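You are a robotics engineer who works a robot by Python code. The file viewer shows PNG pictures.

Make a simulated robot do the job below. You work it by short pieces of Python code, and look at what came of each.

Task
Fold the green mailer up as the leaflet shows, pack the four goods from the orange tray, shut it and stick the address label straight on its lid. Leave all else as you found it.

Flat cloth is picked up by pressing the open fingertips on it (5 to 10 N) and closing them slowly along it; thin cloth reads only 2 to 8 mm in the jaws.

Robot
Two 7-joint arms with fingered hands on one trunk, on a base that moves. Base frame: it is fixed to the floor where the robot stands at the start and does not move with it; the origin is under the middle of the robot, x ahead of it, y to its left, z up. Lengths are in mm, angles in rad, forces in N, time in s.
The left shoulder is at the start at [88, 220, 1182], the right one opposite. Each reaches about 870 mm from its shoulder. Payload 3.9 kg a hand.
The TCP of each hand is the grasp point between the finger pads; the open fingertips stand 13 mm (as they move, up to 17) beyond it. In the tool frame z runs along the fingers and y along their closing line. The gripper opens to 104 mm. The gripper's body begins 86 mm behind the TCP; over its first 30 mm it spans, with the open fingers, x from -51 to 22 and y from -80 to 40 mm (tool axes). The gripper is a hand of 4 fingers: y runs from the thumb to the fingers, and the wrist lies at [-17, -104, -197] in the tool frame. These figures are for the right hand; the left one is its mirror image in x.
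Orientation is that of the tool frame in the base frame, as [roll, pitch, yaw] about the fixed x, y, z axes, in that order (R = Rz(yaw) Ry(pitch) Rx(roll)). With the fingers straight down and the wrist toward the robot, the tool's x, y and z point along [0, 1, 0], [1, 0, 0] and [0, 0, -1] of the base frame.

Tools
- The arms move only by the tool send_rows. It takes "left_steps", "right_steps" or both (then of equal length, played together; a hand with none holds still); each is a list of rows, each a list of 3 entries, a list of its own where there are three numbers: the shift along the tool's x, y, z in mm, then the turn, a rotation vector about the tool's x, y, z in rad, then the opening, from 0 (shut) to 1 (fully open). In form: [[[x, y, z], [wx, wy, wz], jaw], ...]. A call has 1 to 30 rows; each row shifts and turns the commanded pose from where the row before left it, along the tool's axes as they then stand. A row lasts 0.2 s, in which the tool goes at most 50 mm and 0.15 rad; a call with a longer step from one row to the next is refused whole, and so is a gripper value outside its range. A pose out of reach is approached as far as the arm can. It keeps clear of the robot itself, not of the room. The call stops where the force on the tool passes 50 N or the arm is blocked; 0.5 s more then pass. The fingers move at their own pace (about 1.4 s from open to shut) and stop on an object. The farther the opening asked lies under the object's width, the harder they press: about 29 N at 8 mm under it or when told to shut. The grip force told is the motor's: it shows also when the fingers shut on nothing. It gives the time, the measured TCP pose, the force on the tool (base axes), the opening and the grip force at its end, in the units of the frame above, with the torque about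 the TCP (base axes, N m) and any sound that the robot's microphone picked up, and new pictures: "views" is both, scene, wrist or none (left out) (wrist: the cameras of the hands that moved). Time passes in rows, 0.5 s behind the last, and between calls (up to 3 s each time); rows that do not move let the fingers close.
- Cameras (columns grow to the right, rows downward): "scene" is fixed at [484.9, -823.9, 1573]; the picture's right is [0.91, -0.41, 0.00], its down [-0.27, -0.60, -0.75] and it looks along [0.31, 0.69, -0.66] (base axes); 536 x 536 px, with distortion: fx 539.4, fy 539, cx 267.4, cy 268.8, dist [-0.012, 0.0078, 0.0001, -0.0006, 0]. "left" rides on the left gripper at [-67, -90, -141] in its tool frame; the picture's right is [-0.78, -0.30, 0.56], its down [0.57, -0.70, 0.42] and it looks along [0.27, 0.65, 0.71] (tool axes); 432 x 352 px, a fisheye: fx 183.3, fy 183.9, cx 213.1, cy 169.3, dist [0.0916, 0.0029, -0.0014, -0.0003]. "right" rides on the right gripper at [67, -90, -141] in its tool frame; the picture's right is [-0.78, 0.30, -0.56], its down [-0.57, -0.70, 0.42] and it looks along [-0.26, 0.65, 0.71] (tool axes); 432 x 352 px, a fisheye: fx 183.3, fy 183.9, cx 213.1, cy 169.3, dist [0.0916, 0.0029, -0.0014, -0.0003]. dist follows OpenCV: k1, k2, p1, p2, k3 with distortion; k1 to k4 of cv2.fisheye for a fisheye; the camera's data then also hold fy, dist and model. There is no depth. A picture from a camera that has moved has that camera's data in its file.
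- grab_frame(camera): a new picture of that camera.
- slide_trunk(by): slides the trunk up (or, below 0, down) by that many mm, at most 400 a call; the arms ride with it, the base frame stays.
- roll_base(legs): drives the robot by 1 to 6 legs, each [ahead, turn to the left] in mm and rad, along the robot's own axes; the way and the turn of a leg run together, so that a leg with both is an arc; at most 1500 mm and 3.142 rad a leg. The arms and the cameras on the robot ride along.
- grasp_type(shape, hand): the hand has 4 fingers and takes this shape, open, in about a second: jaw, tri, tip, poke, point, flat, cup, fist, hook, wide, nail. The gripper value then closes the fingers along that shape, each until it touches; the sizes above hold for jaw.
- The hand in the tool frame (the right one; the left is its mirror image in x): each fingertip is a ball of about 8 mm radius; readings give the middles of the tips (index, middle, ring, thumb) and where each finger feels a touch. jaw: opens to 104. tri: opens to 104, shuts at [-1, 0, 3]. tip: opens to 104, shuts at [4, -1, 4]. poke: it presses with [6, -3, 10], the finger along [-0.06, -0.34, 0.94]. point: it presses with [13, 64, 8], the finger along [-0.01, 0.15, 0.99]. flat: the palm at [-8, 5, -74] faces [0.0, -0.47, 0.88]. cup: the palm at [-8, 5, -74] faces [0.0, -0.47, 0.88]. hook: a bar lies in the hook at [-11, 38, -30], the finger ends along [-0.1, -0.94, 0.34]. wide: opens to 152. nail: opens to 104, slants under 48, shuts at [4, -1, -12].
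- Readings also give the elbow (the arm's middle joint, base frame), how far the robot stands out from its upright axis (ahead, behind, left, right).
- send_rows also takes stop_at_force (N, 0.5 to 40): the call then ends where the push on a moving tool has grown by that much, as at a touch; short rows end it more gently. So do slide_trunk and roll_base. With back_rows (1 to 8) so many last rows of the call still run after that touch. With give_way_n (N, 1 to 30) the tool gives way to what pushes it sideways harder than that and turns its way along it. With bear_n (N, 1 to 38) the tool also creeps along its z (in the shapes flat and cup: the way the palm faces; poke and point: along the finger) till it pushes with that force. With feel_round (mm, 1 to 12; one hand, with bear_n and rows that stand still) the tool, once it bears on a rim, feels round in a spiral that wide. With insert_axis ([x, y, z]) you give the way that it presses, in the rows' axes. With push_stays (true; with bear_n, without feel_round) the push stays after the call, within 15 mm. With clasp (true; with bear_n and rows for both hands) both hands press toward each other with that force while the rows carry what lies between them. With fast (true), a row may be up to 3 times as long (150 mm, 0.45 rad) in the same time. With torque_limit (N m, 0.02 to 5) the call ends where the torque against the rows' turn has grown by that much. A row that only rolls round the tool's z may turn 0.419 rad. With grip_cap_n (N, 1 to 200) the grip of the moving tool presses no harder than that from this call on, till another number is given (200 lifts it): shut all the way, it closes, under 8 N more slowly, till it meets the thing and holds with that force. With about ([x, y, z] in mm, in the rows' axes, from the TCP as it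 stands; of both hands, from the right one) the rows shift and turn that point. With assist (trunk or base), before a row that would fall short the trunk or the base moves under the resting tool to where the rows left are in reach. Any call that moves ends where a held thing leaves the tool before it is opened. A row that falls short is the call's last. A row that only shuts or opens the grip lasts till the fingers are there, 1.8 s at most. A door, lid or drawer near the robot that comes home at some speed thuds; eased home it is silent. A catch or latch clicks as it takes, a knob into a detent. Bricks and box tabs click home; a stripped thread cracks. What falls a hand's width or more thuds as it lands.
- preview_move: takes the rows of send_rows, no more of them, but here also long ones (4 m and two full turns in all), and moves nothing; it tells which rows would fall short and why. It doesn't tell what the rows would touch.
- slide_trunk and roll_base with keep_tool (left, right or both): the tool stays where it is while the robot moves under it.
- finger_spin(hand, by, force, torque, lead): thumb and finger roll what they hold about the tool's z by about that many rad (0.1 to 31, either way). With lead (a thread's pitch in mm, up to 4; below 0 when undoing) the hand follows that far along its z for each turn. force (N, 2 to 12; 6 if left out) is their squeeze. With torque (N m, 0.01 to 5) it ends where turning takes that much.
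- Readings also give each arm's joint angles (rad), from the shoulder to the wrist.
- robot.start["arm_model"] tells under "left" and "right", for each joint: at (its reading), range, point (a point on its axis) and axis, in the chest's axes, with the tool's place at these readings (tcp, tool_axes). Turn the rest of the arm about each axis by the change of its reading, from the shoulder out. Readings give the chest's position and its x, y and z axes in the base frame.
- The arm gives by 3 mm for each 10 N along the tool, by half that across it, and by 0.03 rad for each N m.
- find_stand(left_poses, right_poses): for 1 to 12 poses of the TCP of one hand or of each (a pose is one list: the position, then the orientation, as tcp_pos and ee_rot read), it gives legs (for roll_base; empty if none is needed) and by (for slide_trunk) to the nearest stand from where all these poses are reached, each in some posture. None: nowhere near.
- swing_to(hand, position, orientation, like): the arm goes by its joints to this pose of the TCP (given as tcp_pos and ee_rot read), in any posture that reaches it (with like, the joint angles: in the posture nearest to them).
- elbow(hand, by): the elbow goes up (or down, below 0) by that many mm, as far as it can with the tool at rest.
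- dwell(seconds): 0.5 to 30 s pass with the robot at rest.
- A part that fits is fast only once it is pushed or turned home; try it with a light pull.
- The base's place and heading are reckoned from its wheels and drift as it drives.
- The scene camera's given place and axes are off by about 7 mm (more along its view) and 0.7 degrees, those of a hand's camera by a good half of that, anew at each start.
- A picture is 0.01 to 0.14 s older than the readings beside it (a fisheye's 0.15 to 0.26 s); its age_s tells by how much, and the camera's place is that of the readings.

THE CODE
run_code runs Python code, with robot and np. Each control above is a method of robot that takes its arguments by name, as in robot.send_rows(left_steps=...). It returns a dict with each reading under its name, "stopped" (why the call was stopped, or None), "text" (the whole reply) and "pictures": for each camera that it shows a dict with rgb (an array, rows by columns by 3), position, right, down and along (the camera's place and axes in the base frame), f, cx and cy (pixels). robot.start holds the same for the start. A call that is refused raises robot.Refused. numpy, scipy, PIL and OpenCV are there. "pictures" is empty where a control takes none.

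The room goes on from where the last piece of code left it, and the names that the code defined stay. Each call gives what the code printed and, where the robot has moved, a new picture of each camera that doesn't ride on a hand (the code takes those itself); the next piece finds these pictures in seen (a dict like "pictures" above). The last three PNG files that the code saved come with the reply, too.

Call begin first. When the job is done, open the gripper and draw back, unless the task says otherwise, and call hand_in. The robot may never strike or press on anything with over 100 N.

Request:
begin()

```text
The code runs in /workdir/runs/start0.
t: 0.0
left_tcp_pos: [590.2, 137.2, 1130.1]
left_ee_rot: [-3.14, -0.001, 1.571]
left_contact_force: [0.8, 0.6, 0.6]
left_wrist_torque: [0.03, -0.04, -0.01]
left_opening: 103.8
left_grip_force: 0.0
left_shape: jaw
left_fingertips: [[-11.8, 59.3, 2.8], [10.9, 60.6, 3.5], [35.1, 60.6, -0.1], [0.5, -59.7, 0.8]]
left_joint angles: [1.028, 0.846, -0.522, 2.018, 0.895, -1.822, 0.972]
left_elbow: [318.5, 385.6, 1117.9]
right_tcp_pos: [513.1, -347.1, 1101.0]
right_ee_rot: [-3.141, -0.002, 1.567]
right_contact_force: [-0.1, -0.6, 0.0]
right_wrist_torque: [-0.01, -0.03, 0.02]
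right_opening: 103.8
right_grip_force: 0.0
right_shape: jaw
right_fingertips: [[12.4, 59.8, 3.5], [-11.1, 59.4, 4.0], [-34.4, 58.9, 0.1], [0.1, -60.3, 0.3]]
right_joint angles: [0.761, 2.053, -0.604, 2.276, 1.602, -0.927, 0.752]
right_elbow: [77.3, -482.9, 1303.9]
trunk travel left (down, up): [-625.0, 315.0]
robot x, y, heading: [-0.4, -1.0, -0.002]
stands out: [668.0, 235.0, 461.0, 563.0]
chest position: [1.0, 0.1, 1172.5]
chest axes: [[1.0, 0.0, -0.0002], [0.0, 1.0, 0.0001], [0.0002, -0.0001, 1.0]]
at 0 s; pictures: scene
```

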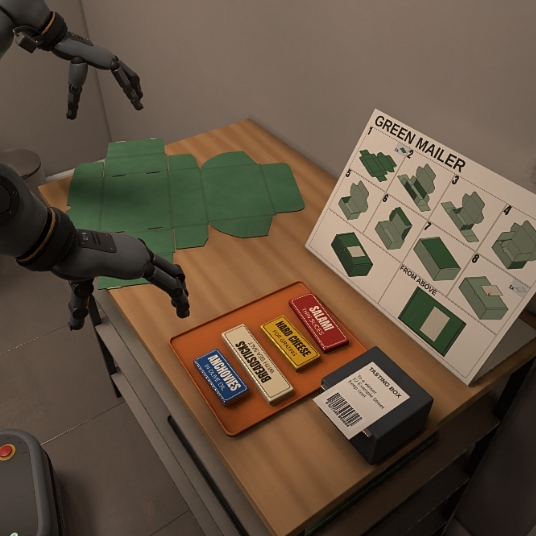

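```python
import numpy as np, cv2, os
from PIL import Image
print(robot.start.keys())
print(robot.start['text'][:3000])
P={}
for c in ['scene','left','right']:
    r=robot.grab_frame(camera=c)
    p=r['pictures'][c]
    P[c]=p
    print(c,{k:v for k,v in p.items() if k!='rgb'})
im=P['scene']['rgb']
Image.fromarray(im[90:400,290:536]).resize((246*4,310*4),Image.LANCZOS).save('leaf.png')
Image.fromarray(np.hstack([P['left']['rgb'],P['right']['rgb']])).resize((432*4,352*2),Image.LANCZOS).save('w.png')
Image.fromarray(im[110:310,30:330]).resize((300*4,200*4),Image.LANCZOS).save('m.png')
print(robot.start['arm_model'])
```

```text
dict_keys(['stopped', 'text', 't', 'left_tcp_pos', 'left_ee_rot', 'left_contact_force', 'left_wrist_torque', 'left_opening', 'left_grip_force', 'left_shape', 'left_fingertips', 'left_joint angles', 'left_elbow', 'right_tcp_pos', 'right_ee_rot', 'right_contact_force', 'right_wrist_torque', 'right_opening', 'right_grip_force', 'right_shape', 'right_fingertips', 'right_joint angles', 'right_elbow', 'trunk travel left (down, up)', 'robot x, y, heading', 'stands out', 'chest position', 'chest axes', 'pictures', 'arm_model'])
t: 0.0
left_tcp_pos: [590.2, 137.2, 1130.1]
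left_ee_rot: [-3.14, -0.001, 1.571]
left_contact_force: [0.8, 0.6, 0.6]
left_wrist_torque: [0.03, -0.04, -0.01]
left_opening: 103.8
left_grip_force: 0.0
left_shape: jaw
left_fingertips: [[-11.8, 59.3, 2.8], [10.9, 60.6, 3.5], [35.1, 60.6, -0.1], [0.5, -59.7, 0.8]]
left_joint angles: [1.028, 0.846, -0.522, 2.018, 0.895, -1.822, 0.972]
left_elbow: [318.5, 385.6, 1117.9]
right_tcp_pos: [513.1, -347.1, 1101.0]
right_ee_rot: [-3.141, -0.002, 1.567]
right_contact_force: [-0.1, -0.6, 0.0]
right_wrist_torque: [-0.01, -0.03, 0.02]
right_opening: 103.8
right_grip_force: 0.0
right_shape: jaw
right_fingertips: [[12.4, 59.8, 3.5], [-11.1, 59.4, 4.0], [-34.4, 58.9, 0.1], [0.1, -60.3, 0.3]]
right_joint angles: [0.761, 2.053, -0.604, 2.276, 1.602, -0.927, 0.752]
right_elbow: [77.3, -482.9, 1303.9]
trunk travel left (down, up): [-625.0, 315.0]
robot x, y, heading: [-0.4, -1.0, -0.002]
stands out: [668.0, 235.0, 461.0, 563.0]
chest position: [1.0, 0.1, 1172.5]
chest axes: [[1.0, 0.0, -0.0002], [0.0, 1.0, 0.0001], [0.0002, -0.0001, 1.0]]
scene {'position': array([ 484.9, -823.9, 1573. ]), 'right': array([ 0.913, -0.408,  0.   ]), 'down': array([-0.2696, -0.6032, -0.7507]), 'along': array([ 0.3063,  0.6853, -0.6607]), 'f': 539.4, 'cx': 267.4, 'cy': 268.8, 'fy': 539.0, 'dist': array([-0.012 ,  0.0078,  0.0001, -0.0006,  0.    ]), 'model': 'radial', 'age_s': 0.048}
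left {'position': array([ 500.3,   70.5, 1270.8]), 'right': array([-0.2979, -0.7746, -0.558 ]), 'down': array([-0.701 ,  0.5742, -0.4229]), 'along': array([ 0.6479,  0.2652, -0.714 ]), 'f': 183.3, 'cx': 213.1, 'cy': 169.3, 'fy': 183.9, 'dist': array([ 0.0916,  0.0029, -0.0014, -0.0003]), 'model': 'fisheye', 'age_s': 0.174}
right {'position': array([ 422.9, -281.6, 1242.4]), 'right': array([ 0.2945, -0.7783,  0.5546]), 'down': array([-0.7025, -0.5696, -0.4266]), 'along': array([ 0.6479, -0.264 , -0.7145]), 'f': 183.3, 'cx': 213.1, 'cy': 169.3, 'fy': 183.9, 'dist': array([ 0.0916,  0.0029, -0.0014, -0.0003]), 'model': 'fisheye', 'age_s': 0.25}
{'left': {'at': [1.02817, 0.84701, -0.52133, 2.01847, 0.895, -1.8216, 0.9718], 'range': [[-1.15192, 2.96706], [-0.40143, 2.56563], [-2.56563, 2.56563], [0.03491, 2.51327], [-2.86234, 2.86234], [-2.00713, 2.00713], [-3.00197, 3.00197]], 'point': [[69.8, 153.6, 0.1], [87.4, 220.2, 9.6], [150.8, 274.6, -13.6], [318.9, 384.1, -54.2], [378.4, 306.1, 2.0], [485.5, 155.4, 154.7], [518.6, 155.4, 110.8]], 'axis': [[0.0, -0.9554, -0.2955], [0.5162, -0.253, 0.8183], [-0.7314, -0.6273, 0.2675], [0.1293, -0.5127, -0.8488], [-0.287, 0.8, -0.5269], [-0.6597, -0.5639, -0.4969], [-0.6017, 0.0, 0.7987]], 'slides': [False, False, False, False, False, False, False], 'tcp': [590.0, 138.6, -41.9], 'tool_axes': [[0.0, 1.0, -0.0001], [1.0, 0.0, -0.0002], [-0.0002, -0.0001, -1.0]]}, 'right': {'at': [0.76166, 2.05321, -0.60371, 2.27539, 1.60256, -0.92747, 0.75189], 'range': [[-1.15192, 2.96706], [-0.40143, 2.56563], [-2.56563, 2.56563], [0.03491, 2.51327], [-2.86234, 2.86234], [-2.00713, 2.00713], [-3.00197, 3.00197]], 'point': [[69.8, -153.5, 0.1], [84.0, -221.3, 5.5], [73.1, -299.4, 41.6], [77.0, -483.2, 131.4], [183.4, -445.1, 130.7], [409.0, -363.8, 126.6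], [442.1, -363.8, 82.7]], 'axis': [[0.0, -0.9553, 0.2956], [-0.7235, -0.204, -0.6595], [-0.1253, -0.9006, 0.4161], [-0.1482, 0.4317, 0.8898], [0.8286, 0.5454, -0.1266], [0.5443, -0.7318, 0.41], [0.6018, 0.0002, -0.7986]], 'slides': [False, False, False, False, False, False, False], 'tcp': [513.4, -346.9, -69.9], 'tool_axes': [[0.0016, 1.0, 0.0015], [1.0, -0.0016, 0.0], [0.0, 0.0015, -1.0]]}}
at 0 s; pictures: leaf.png, w.png, m.png
```

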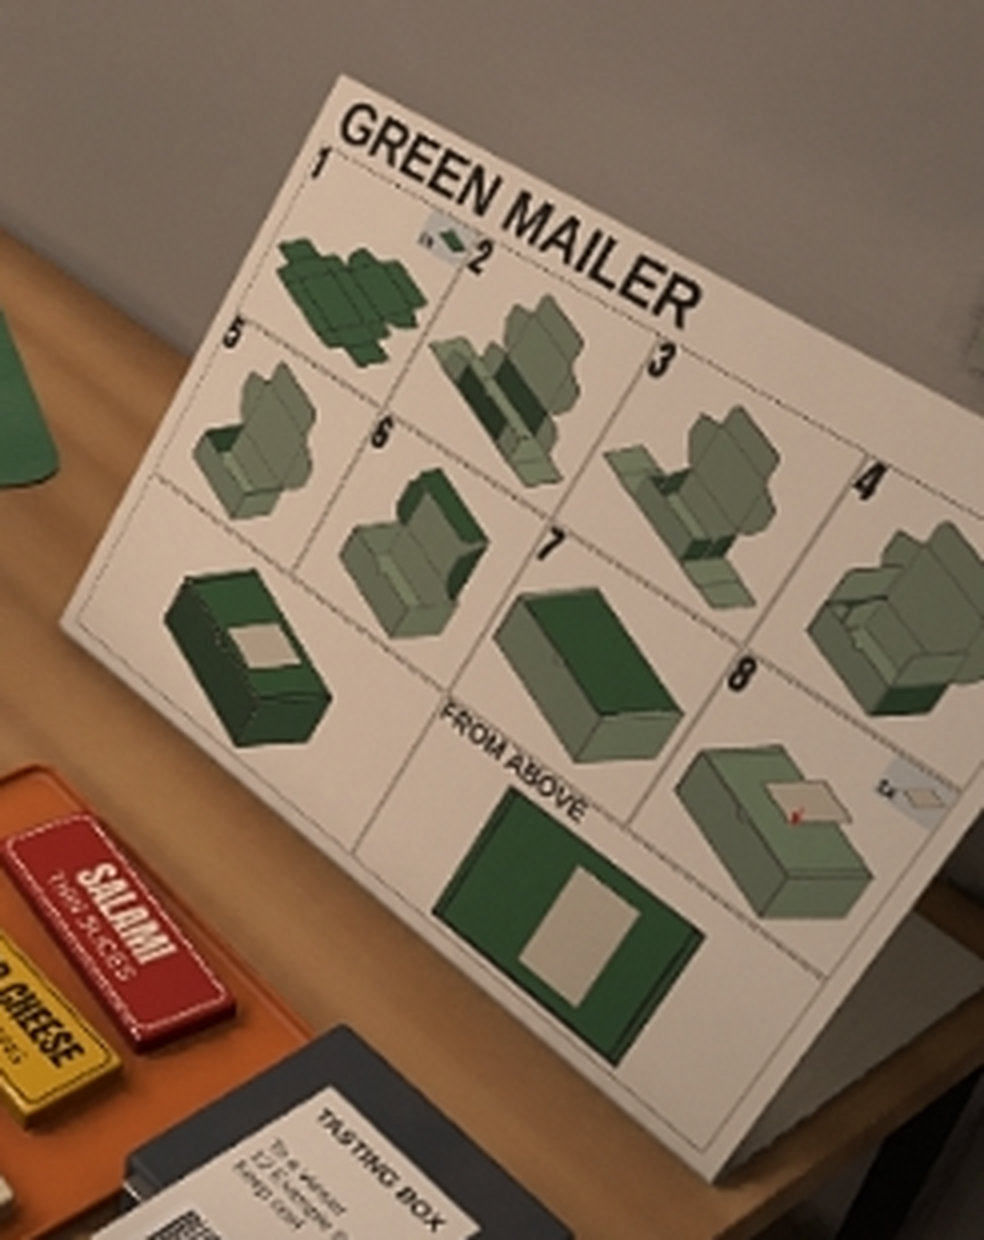

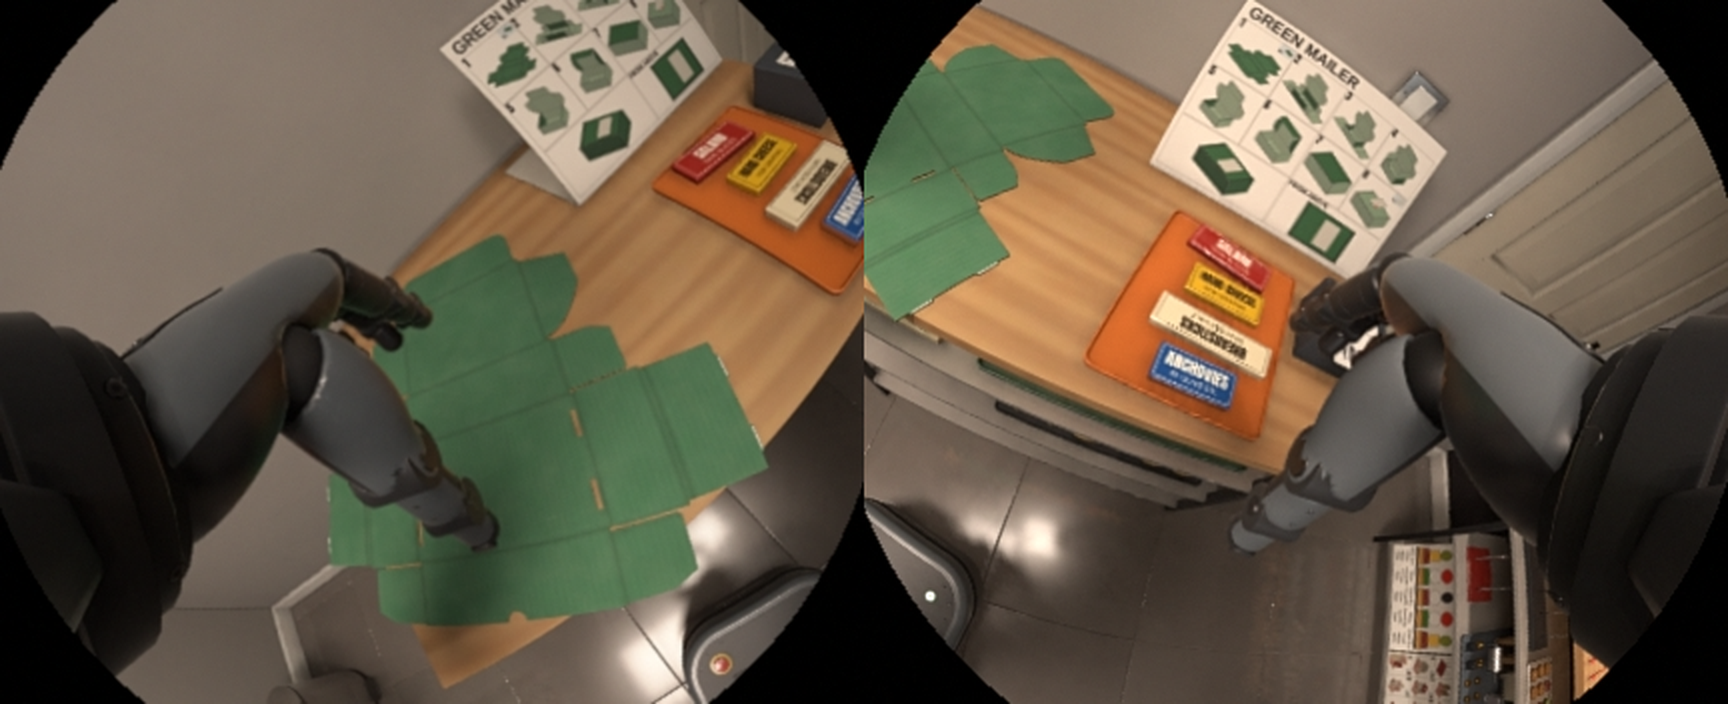

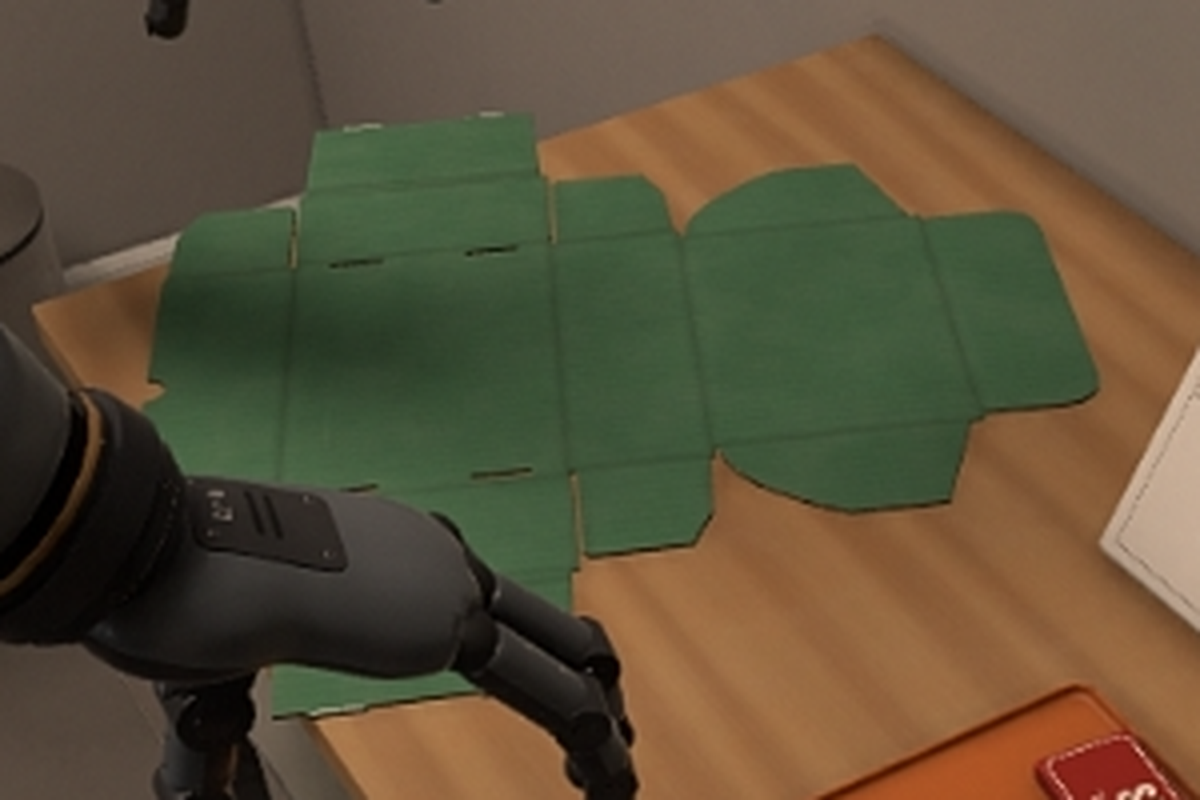

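```python
lib = r'''
import numpy as np, cv2, os, time
from PIL import Image, ImageDraw
from scipy.spatial.transform import Rotation as Rot
np.set_printoptions(precision=1,suppress=True,linewidth=160)
A=np.array
def unit(v):
    v=np.array(v,float); return v/np.linalg.norm(v)
def camR(p): return np.stack([p['right'],p['down'],p['along']],1)
def proj(p,X):
    X=np.atleast_2d(np.array(X,float)); c=(X-p['position'])@camR(p)
    if p['model']=='fisheye':
        r=np.hypot(c[:,0],c[:,1])+1e-9; th=np.arctan2(r,c[:,2]); k=p['dist']
        td=th*(1+k[0]*th**2+k[1]*th**4+k[2]*th**6+k[3]*th**8)
        u=c[:,0]/r*td; v=c[:,1]/r*td
    else:
        x=c[:,0]/c[:,2]; y=c[:,1]/c[:,2]; k=p['dist']; r2=x*x+y*y
        f=1+k[0]*r2+k[1]*r2**2+k[4]*r2**3
        u=x*f+2*k[2]*x*y+k[3]*(r2+2*x*x); v=y*f+k[2]*(r2+2*y*y)+2*k[3]*x*y
    return np.stack([p['f']*u+p['cx'],p['fy']*v+p['cy']],1)
def ray(p,uv):
    u=(uv[0]-p['cx'])/p['f']; v=(uv[1]-p['cy'])/p['fy']; k=p['dist']
    if p['model']=='fisheye':
        td=np.hypot(u,v)+1e-12; th=td
        for i in range(30): th=td/(1+k[0]*th**2+k[1]*th**4+k[2]*th**6+k[3]*th**8)
        d=A([u/td*np.sin(th),v/td*np.sin(th),np.cos(th)])
    else:
        x,y=u,v
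        for i in range(10):
            r2=x*x+y*y; f=1+k[0]*r2+k[1]*r2**2+k[4]*r2**3
            x=(u-2*k[2]*x*y-k[3]*(r2+2*x*x))/f; y=(v-k[2]*(r2+2*y*y)-2*k[3]*x*y)/f
        d=unit([x,y,1])
    return camR(p)@d
def onz(p,uv,z):
    d=ray(p,uv); return p['position']+d*(z-p['position'][2])/d[2]
def onplane(p,uv,o,n):
    d=ray(p,uv); return p['position']+d*np.dot(A(o)-p['position'],n)/np.dot(d,n)
def tri(obs):
    M=np.zeros((3,3)); b=np.zeros(3)
    for p,uv in obs:
        d=ray(p,uv); N=np.eye(3)-np.outer(d,d); M+=N; b+=N@p['position']
    X=np.linalg.solve(M,b)
    return X,[round(float(np.linalg.norm(proj(p,X)[0]-uv)),1) for p,uv in obs]
def planeview(p,o,ex,ey,xr,yr,s=2):
    # picture of the plane o+x*ex+y*ey; x to the right, y up
    xs=np.arange(xr[0],xr[1],1/s); ys=np.arange(yr[1],yr[0],-1/s)
    X,Y=np.meshgrid(xs,ys); W=A(o,float)+X[...,None]*A(ex,float)+Y[...,None]*A(ey,float)
    uv=proj(p,W.reshape(-1,3)).reshape(X.shape+(2,)).astype(np.float32)
    return cv2.remap(p['rgb'],uv[...,0],uv[...,1],cv2.INTER_CUBIC)
def grid(im,xr,yr,s,step=50,lines=True):
    im=np.ascontiguousarray(im).copy(); ov=im.copy()
    for x in np.arange(np.ceil(xr[0]/step)*step,xr[1],step):
        c=int(round((x-xr[0])*s)); cv2.line(ov,(c,0),(c,im.shape[0] if lines else 10),(255,255,255),1)
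    for y in np.arange(np.ceil(yr[0]/step)*step,yr[1],step):
        c=int(round((yr[1]-y)*s)); cv2.line(ov,(0,c),(im.shape[1] if lines else 10,c),(255,255,255),1)
    im=cv2.addWeighted(im,0.72,ov,0.28,0)
    for x in np.arange(np.ceil(xr[0]/step)*step,xr[1],step):
        c=int(round((x-xr[0])*s)); cv2.putText(im,str(int(x)),(c+2,12),0,0.4,(0,255,255),1)
    for y in np.arange(np.ceil(yr[0]/step)*step,yr[1],step):
        c=int(round((yr[1]-y)*s)); cv2.putText(im,str(int(y)),(2,c-2),0,0.4,(255,255,0),1)
    return im
def ortho(p,z,xr,yr,s=2,step=50):
    return grid(planeview(p,[0,0,z],[1,0,0],[0,1,0],xr,yr,s),xr,yr,s,step)
def virt(p,target,fov=50,n=600,up=(0,0,1),m=None):
    # pinhole look at a target from the same place; returns a picture dict
    a=unit(A(target)-p['position']); r=unit(np.cross(a,up)); d=np.cross(a,r); f=n/2/np.tan(np.radians(fov/2)); m=m or n
    U,V=np.meshgrid(np.arange(n)-n/2,np.arange(m)-m/2)
    W=p['position']+100*(a+U[...,None]/f*r+V[...,None]/f*d)
    uv=proj(p,W.reshape(-1,3)).reshape(U.shape+(2,)).astype(np.float32)
    return dict(rgb=cv2.remap(p['rgb'],uv[...,0],uv[...,1],cv2.INTER_CUBIC),position=p['position'],right=r,down=d,along=a,f=f,fy=f,cx=n/2,cy=m/2,dist=np.zeros(5),model='radial')
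def gam(im,g=0.75): return (255*(im/255.)**g).astype(np.uint8)
def save(name,*ims,s=1):
    ims=[i['rgb'] if isinstance(i,dict) else i for i in ims]
    h=max(i.shape[0] for i in ims)
    im=np.hstack([np.pad(i,((0,h-i.shape[0]),(0,0),(0,0))) for i in ims])
    if s!=1: im=cv2.resize(im,None,fx=s,fy=s,interpolation=cv2.INTER_CUBIC)
    Image.fromarray(im).save(name if name.endswith('.png') else name+'.png')
'''
open('lib1.py','w').write(lib); exec(lib)
S,L,Rr=P['scene'],P['left'],P['right']
# leaflet bottom-left corner, tray corner, lid-flap corner
print(tri([(S,(290+62/4,90+627/4)),(L,(580/2,204/2)),(Rr,((1151-864)/2,163/2))]))
print(tri([(S,(30+1080/4,110+686/4)),(L,(654/2,186/2)),(Rr,((1178-864)/2,211/2))]))
print(tri([(S,(30+950/4,110+501/4)),(L,(568/2,254/2)),(Rr,((1095-864)/2,153/2))]))
print(tri([(S,(30+588/4,110+557/4)),(L,(627/2,367/2)),(Rr,((981-864)/2,202/2))]))
print(tri([(S,(30+272/4,110+717/4)),(L,(766/2,466/2)),(Rr,((895-864)/2,318/2))]))
print(tri([(S,(30+33/4,110+308/4)),(L,(446/2,688/2))]))
```

```text
(array([895.7, -86.2, 873.7]), [7.0, 0.8, 4.0])
(array([ 836.4, -176.4,  877.8]), [7.2, 1.2, 3.8])
(array([838.7, -19.7, 872.1]), [7.9, 2.1, 3.9])
(array([655.8,  14.7, 871.5]), [7.2, 1.4, 5.9])
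(array([490.2, -36.9, 875. ]), [5.3, 1.6, 6.0])
(array([434.8, 329.9, 909.8]), [0.1, 0.2])
at 0 s; pictures: none, as the robot has not moved
```

```python
lib2 = r'''
ST={}
def upd(r):
    for k,v in r.items():
        if k not in('pictures','text'): ST[k]=v
    return r
def pose(h):
    return A(ST[h+'_tcp_pos'],float), Rot.from_euler('xyz',ST[h+'_ee_rot']).as_matrix()
R0=A([[0,1,0],[1,0,0],[0,0,-1]],float)
def Rx(d): return Rot.from_euler('x',d,degrees=True).as_matrix()
def Ry(d): return Rot.from_euler('y',d,degrees=True).as_matrix()
def Rz(d): return Rot.from_euler('z',d,degrees=True).as_matrix()
def Rax(a,d): return Rot.from_rotvec(unit(a)*np.radians(d)).as_matrix()
def eul(R): return [float(x) for x in Rot.from_matrix(R).as_euler('xyz')]
JAW={'left':1.0,'right':1.0}
def interp(p0,Ra,p1,Rb,n):
    rv=Rot.from_matrix(Ra.T@Rb).as_rotvec()
    return [(p0+(p1-p0)*(i+1)/n, Ra@Rot.from_rotvec(rv*(i+1)/n).as_matrix()) for i in range(n)]
def nsteps(p0,Ra,p1,Rb,step,rstep):
    return max(1,int(np.ceil(np.linalg.norm(p1-p0)/step)),int(np.ceil(np.linalg.norm(Rot.from_matrix(Ra.T@Rb).as_rotvec())/rstep)))
def torows(p0,Ra,poses,jaws):
    rows=[]
    for (p,R),j in zip(poses,jaws):
        rows.append([[float(x) for x in Ra.T@(p-p0)],[float(x) for x in Rot.from_matrix(Ra.T@R).as_rotvec()],float(j)])
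        p0,Ra=p,R
    return rows
def status(h=None,r=None):
    for hh in ([h] if h else ['left','right']):
        print(hh[0].upper(),A(ST[hh+'_tcp_pos']),'F',A(ST[hh+'_contact_force']),'open',ST[hh+'_opening'],'grip',ST[hh+'_grip_force'],'q',np.round(ST[hh+'_joint angles'],2).tolist())
def extra(r):
    known=('t:','left_','right_','trunk travel','robot x','stands out','chest ')
    ls=[l for l in r['text'].split('\n') if l.strip() and not l.startswith(known)]
    ls+=[l for l in r['text'].split('\n') if l.startswith(('left_','right_')) and not any(k in l.split(':')[0] for k in('tcp_pos','ee_rot','contact_force','wrist_torque','opening','grip_force','shape','fingertips','joint angles','elbow'))]
    if ls: print('  >>',' | '.join(ls))
def look(c):
    r=upd(robot.grab_frame(camera=c)); return r['pictures'][c]
'''
open('lib2.py','w').write(lib2); exec(lib2)
upd(robot.start)
ZT=873
xr=(350,1100);yr=(-650,450)
save('o',ortho(S,ZT,xr,yr,0.8,100),ortho(L,ZT,xr,yr,0.8,100),ortho(Rr,ZT,xr,yr,0.8,100))
r=robot.preview_move(right_steps=[[[0,100,0],[0,0,0],1]])
print(r['text'], r.keys())
```

```text
every row is in reach
right fingertips at the last pose, as now bent (base frame): [[673.0, -335.0, 1099.0], [674.0, -358.0, 1098.0], [673.0, -382.0, 1102.0], [554.0, -347.0, 1101.0]] dict_keys(['stopped', 'text', 'every row is in reach', 'right fingertips at the last pose, as now bent (base frame)', 'pictures'])
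at 0 s; pictures: scene, o.png
```

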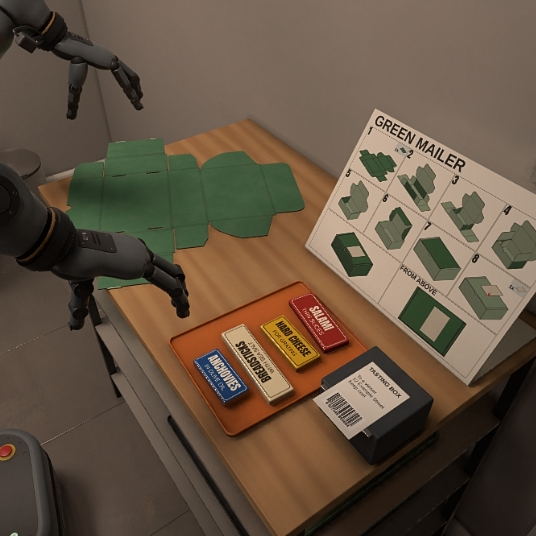

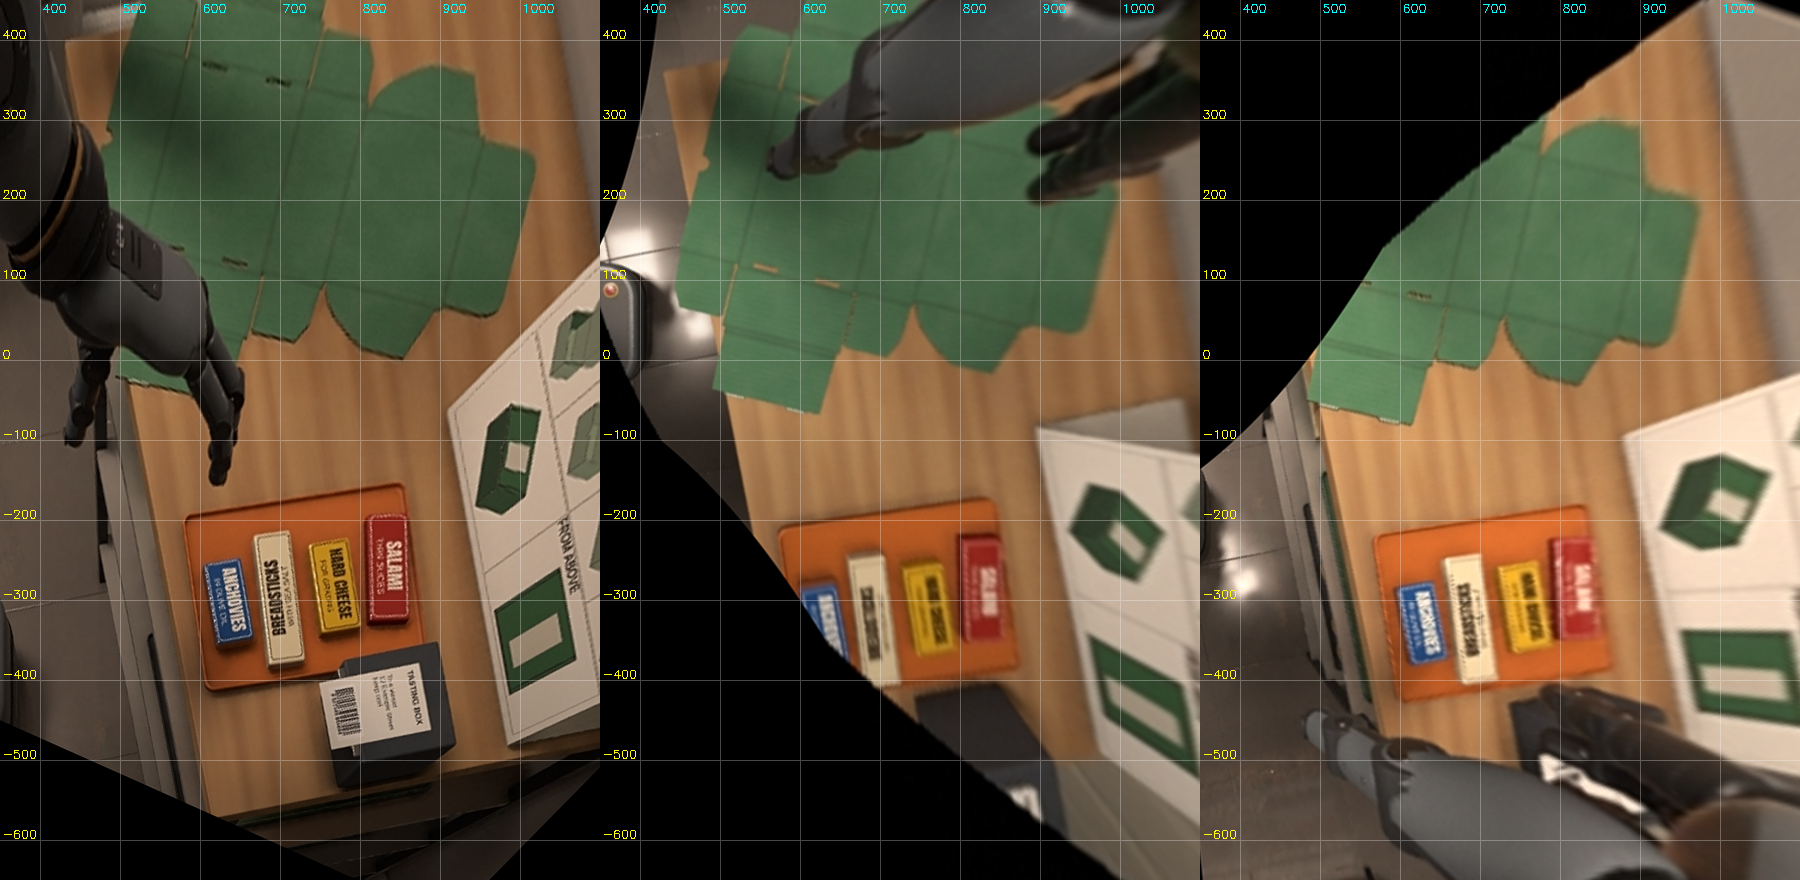

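```python
lib3 = r'''
AM=robot.start['arm_model']
def fk(h,q,chest=None,full=False):
    m=AM[h]; R=np.eye(3); t=np.zeros(3); pts=[]; axs=[]
    for i in range(7):
        pt=R@A(m['point'][i])+t; ax=R@unit(m['axis'][i]); pts.append(pt); axs.append(ax)
        Ri=Rot.from_rotvec(ax*(q[i]-m['at'][i])).as_matrix()
        R=Ri@R; t=Ri@(t-pt)+pt
    p=R@A(m['tcp'])+t; Rt=R@A(m['tool_axes']).T
    c,Rc=chest if chest is not None else (A(ST['chest position']),A(ST['chest axes']).T)
    if full: return c+Rc@p,Rc@Rt,[c+Rc@x for x in pts],[Rc@x for x in axs]
    return c+Rc@p,Rc@Rt
def ik(h,p,R,q0=None,chest=None,it=60):
    q=A(q0 if q0 is not None else ST[h+'_joint angles'],float); rg=A(AM[h]['range']); mid=rg.mean(1)
    for k in range(it):
        pc,Rc,pts,axs=fk(h,q,chest,True)
        e=np.r_[(p-pc)/200,Rot.from_matrix(R@Rc.T).as_rotvec()]
        if np.linalg.norm(e)<1e-3: break
        J=A([np.r_[np.cross(a,pc-x)/200,a] for x,a in zip(pts,axs)]).T
        W=np.ones(7)
        for _ in range(3):
            Jw=J*W; dq=W*(Jw.T@np.linalg.solve(Jw@Jw.T+0.003*np.eye(6),e))
            bad=((q+dq>rg[:,1]-0.03)&(dq>0))|((q+dq<rg[:,0]+0.03)&(dq<0))
            if not bad.any(): break
            W[bad]=0.05
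        dq*=min(1,0.3/np.abs(dq).max()); q=np.clip(q+dq,rg[:,0]+0.03,rg[:,1]-0.03)
    return q,np.linalg.norm(e[:3])*200,np.linalg.norm(e[3:])
CMD={}
def sync(h=None):
    for hh in ([h] if h else ['left','right']): CMD[hh]=pose(hh)
def send(L=None,R=None,quiet=False,**kw):
    # L,R: lists of (p,R,jaw) absolute poses
    seq={h:s for h,s in (('left',L),('right',R)) if s}
    n=max(len(s) for s in seq.values())
    for h in seq: seq[h]=list(seq[h])+[seq[h][-1]]*(n-len(seq[h]))
    for i in range(0,n,30):
        args={}
        for h,s in seq.items():
            ss=s[i:i+30]; args[h+'_steps']=torows(*CMD[h],[(a,b) for a,b,c in ss],[c for a,b,c in ss])
        r=upd(robot.send_rows(**args,**kw))
        for h,s in seq.items():
            a,b,c=s[i:i+30][-1]; CMD[h]=(A(a,float),b); JAW[h]=c
            err=np.linalg.norm(pose(h)[0]-a); er=np.linalg.norm(Rot.from_matrix(pose(h)[1].T@b).as_rotvec())
            if r['stopped'] or 'bear_n' in kw or 'give_way_n' in kw or 'short' in r['text']: sync(h)
            if (err>4 or er>0.03) and not quiet: print('  !',h,'off by',round(err,1),'mm',round(er,3),'rad')
        if r['stopped']: print('  STOP:',r['stopped'])
        if not quiet: extra(r)
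        if r['stopped']: break
    return r
def path(h,wps,step=35,rstep=0.12,start=None):
    # wps: (p,R,jaw), None keeps the last
    p,R=(start or CMD[h])[:2]; j=JAW[h]; out=[]
    for w in wps:
        w=list(w)+[None]*(3-len(w))
        p1=p if w[0] is None else A(w[0],float); R1=R if w[1] is None else w[1]; j=j if w[2] is None else w[2]
        out+=[(a,b,j) for a,b in interp(p,R,p1,R1,nsteps(p,R,p1,R1,step,rstep))]; p,R=p1,R1
    return out
def go(h,*wps,step=35,rstep=0.12,**kw):
    s=path(h,wps,step,rstep)
    return send(**{h[0].upper():s},**kw)
def rel(h,d,**kw): return go(h,(CMD[h][0]+A(d,float),),**kw)
def jaw(h,j,n=1,**kw): return send(**{h[0].upper():[(CMD[h][0],CMD[h][1],j)]*n},**kw)
def prev(h,*wps):
    s=path(h,wps,150,0.45)
    r=robot.preview_move(**{h+'_steps':torows(*CMD[h],[(a,b) for a,b,c in s],[c for a,b,c in s])}); return r['text']
def shape(h,s):
    r=upd(robot.grasp_type(shape=s,hand=h)); JAW[h]=1.0; extra(r); return r
def swing(h,p,R,like=None):
    kw={} if like is None else {'like':[float(x) for x in like]}
    r=upd(robot.swing_to(hand=h,position=[float(x) for x in p],orientation=eul(R),**kw)); extra(r)
    CMD[h]=(A(p,float),R) if np.linalg.norm(pose(h)[0]-p)<3 and not r['stopped'] else pose(h)
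    return r
def tips(h):
    p,R=pose(h); return p+A(ST[h+'_fingertips'])@R.T
'''
open('lib3.py','w').write(lib3); exec(lib3); sync()
print(prev('right',([760,-330,1080],Ry(-20)@R0)))
r=go('right',([760,-330,1080],Ry(-20)@R0)); status('right'); print(r['text'][-300:])
p=look('right'); save('a',p,virt(p,[1000,-270,1010],80,900,m=704)['rgb'][::1],s=1)
```

```text
every row is in reach
right fingertips at the last pose, as now bent (base frame): [[817.0, -317.0, 1099.0], [818.0, -340.0, 1098.0], [816.0, -364.0, 1102.0], [704.0, -329.0, 1060.0]]
  >> right joints allow a turn about the tool's z of: [1.92, -1.396]
R [ 759.7 -329.3 1080.5] F [-0.2 -0.3 -0.3] open 103.8 grip 0.1 q [0.96, 1.16, -0.77, 1.55, 0.84, -0.88, 0.71]
allow a turn about the tool's z of: [1.92, -1.396]
trunk travel left (down, up): [-625.0, 315.0]
robot x, y, heading: [-0.4, -1.0, -0.002]
stands out: [829.0, 235.0, 462.0, 519.0]
chest position: [-0.9, 0.0, 1179.1]
chest axes: [[1.0, 0.0001, 0.0006], [-0.0001, 1.0, 0.0002], [-0.0006, -0.0002, 1.0]]
at 2 s; pictures: scene, a.png
```

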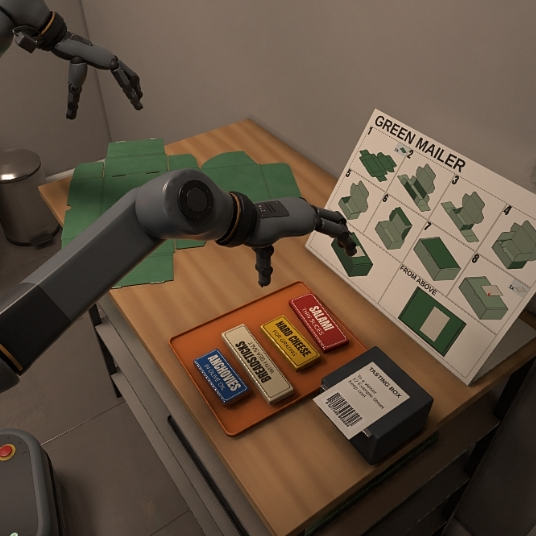

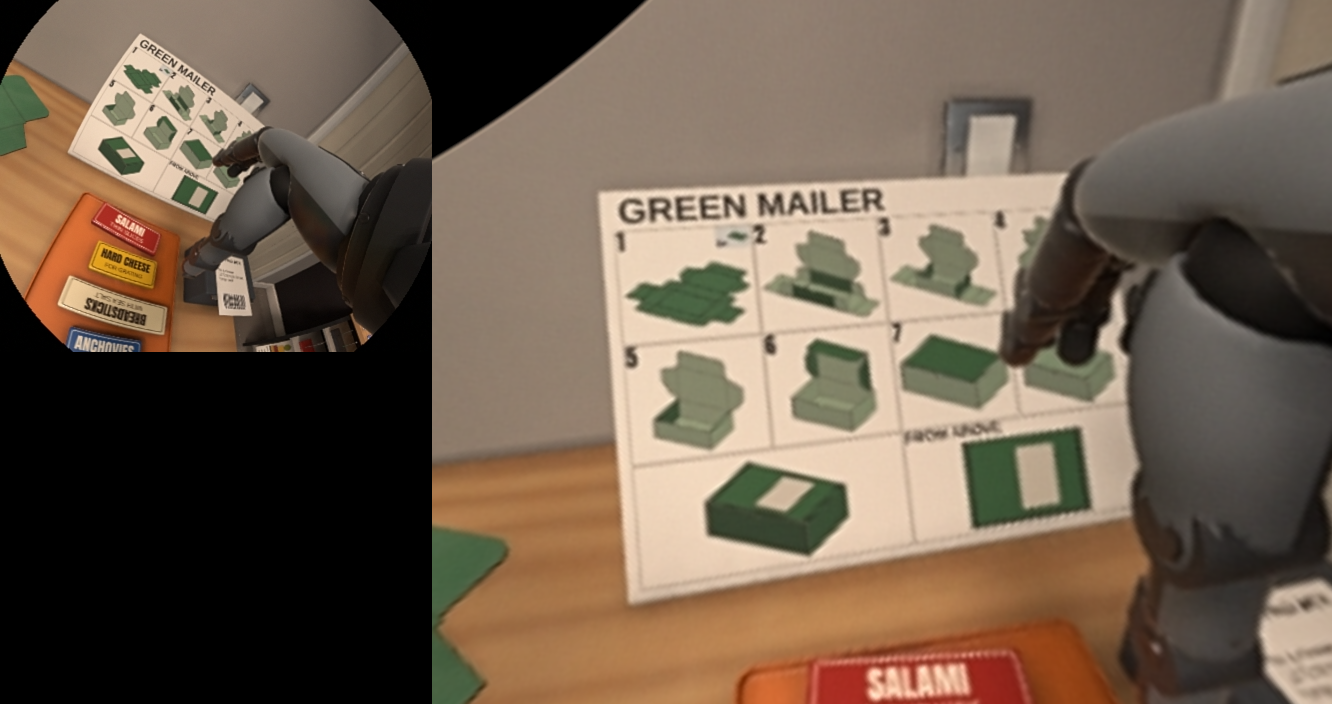

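```python
PR2=p
go('right',([600,-470,1130],R0),quiet=True)
def avg(c,n=5):
    ps=[look(c) for i in range(n)]; p=dict(ps[-1]); p['rgb']=np.mean([x['rgb'] for x in ps],0).round().astype(np.uint8); return p
S=avg('scene',6)
src=np.float32([[375,109],[305.5,246.5],[469.5,385.5],[536,195]])
# leaflet plane from triangulation
bl=onz(S,(305.5,246.5),ZT+2); br=onz(S,(469.5,385.5),ZT+2); print(bl,br)
ex=unit(br-bl); tl=onplane(S,(375,108.5),bl,ex); print(tl); ey=unit(tl-bl)
im=planeview(S,bl,ex,ey,(-5,435),(-5,np.linalg.norm(tl-bl)+5),3.6)
save('a',gam(im,0.8))
```

```text
[908.3 -68.5 875. ] [ 985.6 -484.   875. ]
[1053.2  -41.5 1136.6]
at 4 s; pictures: scene, a.png
```

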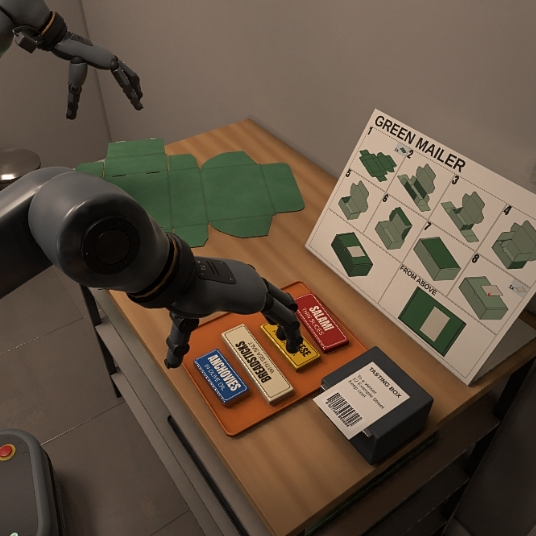

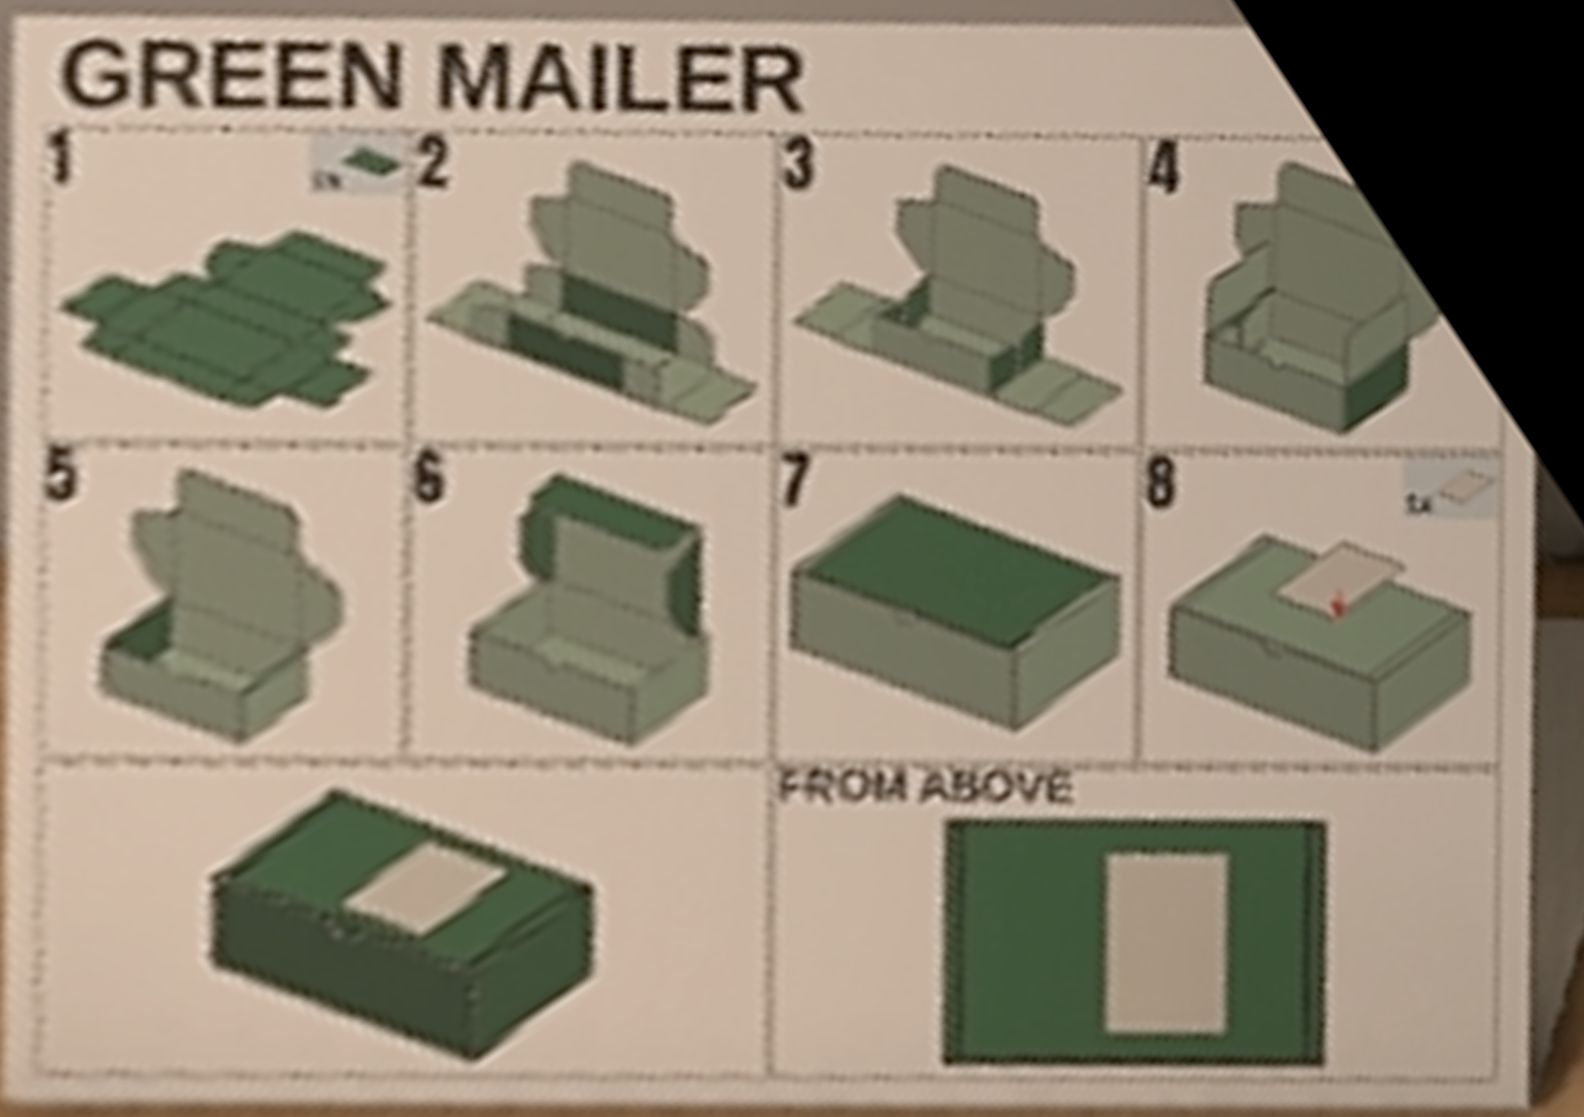

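```python
VL=[];VR=[]
def still(c):
    robot.dwell(seconds=0.5); return avg(c,2)
go('right',([560,-400,1130],R0),quiet=True)
for pp,RR in [([620,230,1080],Rz(0)@R0),([700,200,1050],Rz(-30)@R0),([640,60,1040],Rz(-50)@R0),([660,300,1040],Rz(15)@Ry(15)@R0),([560,330,1060],Rz(-25)@R0)]:
    t=prev('left',(pp,RR)).split('\n')[0]; print(t)
    if 'every row' in t:
        go('left',(pp,RR),quiet=True); VL.append(still('left')); status('left')
xr=(400,1050);yr=(-150,550)
save('a',*[ortho(p,ZT,xr,yr,0.9,100) for p in VL[:3]])
save('b',*[ortho(p,ZT,xr,yr,0.9,100) for p in VL[3:]])
```

```text
every row is in reach
L [ 619.9  231.8 1079.7] F [0.8 0.8 0.2] open 103.8 grip 0.0 q [0.81, 0.98, -0.42, 1.96, 0.89, -1.62, 0.78]
every row is in reach
L [ 701.   200.3 1049.1] F [ 0.1  0.7 -0.3] open 103.8 grip 0.0 q [0.98, 0.82, -0.5, 1.52, 1.12, -1.37, 0.11]
every row is in reach
L [ 640.8   60.9 1040.5] F [0.3 0.1 0.3] open 103.8 grip 0.0 q [1.0, 0.68, -0.58, 1.69, 1.16, -1.4, 0.05]
every row is in reach
L [ 661.1  301.6 1041. ] F [-0.1  0.2 -0.4] open 103.8 grip 0.2 q [0.97, 0.93, -0.52, 1.52, 0.97, -1.71, 0.78]
every row is in reach
L [ 560.5  331.8 1060.3] F [-0.8 -0.4 -0.6] open 103.8 grip 0.1 q [0.39, 1.19, 0.01, 2.02, 1.32, -1.42, 0.14]
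at 16 s; pictures: scene, a.png, b.png
```

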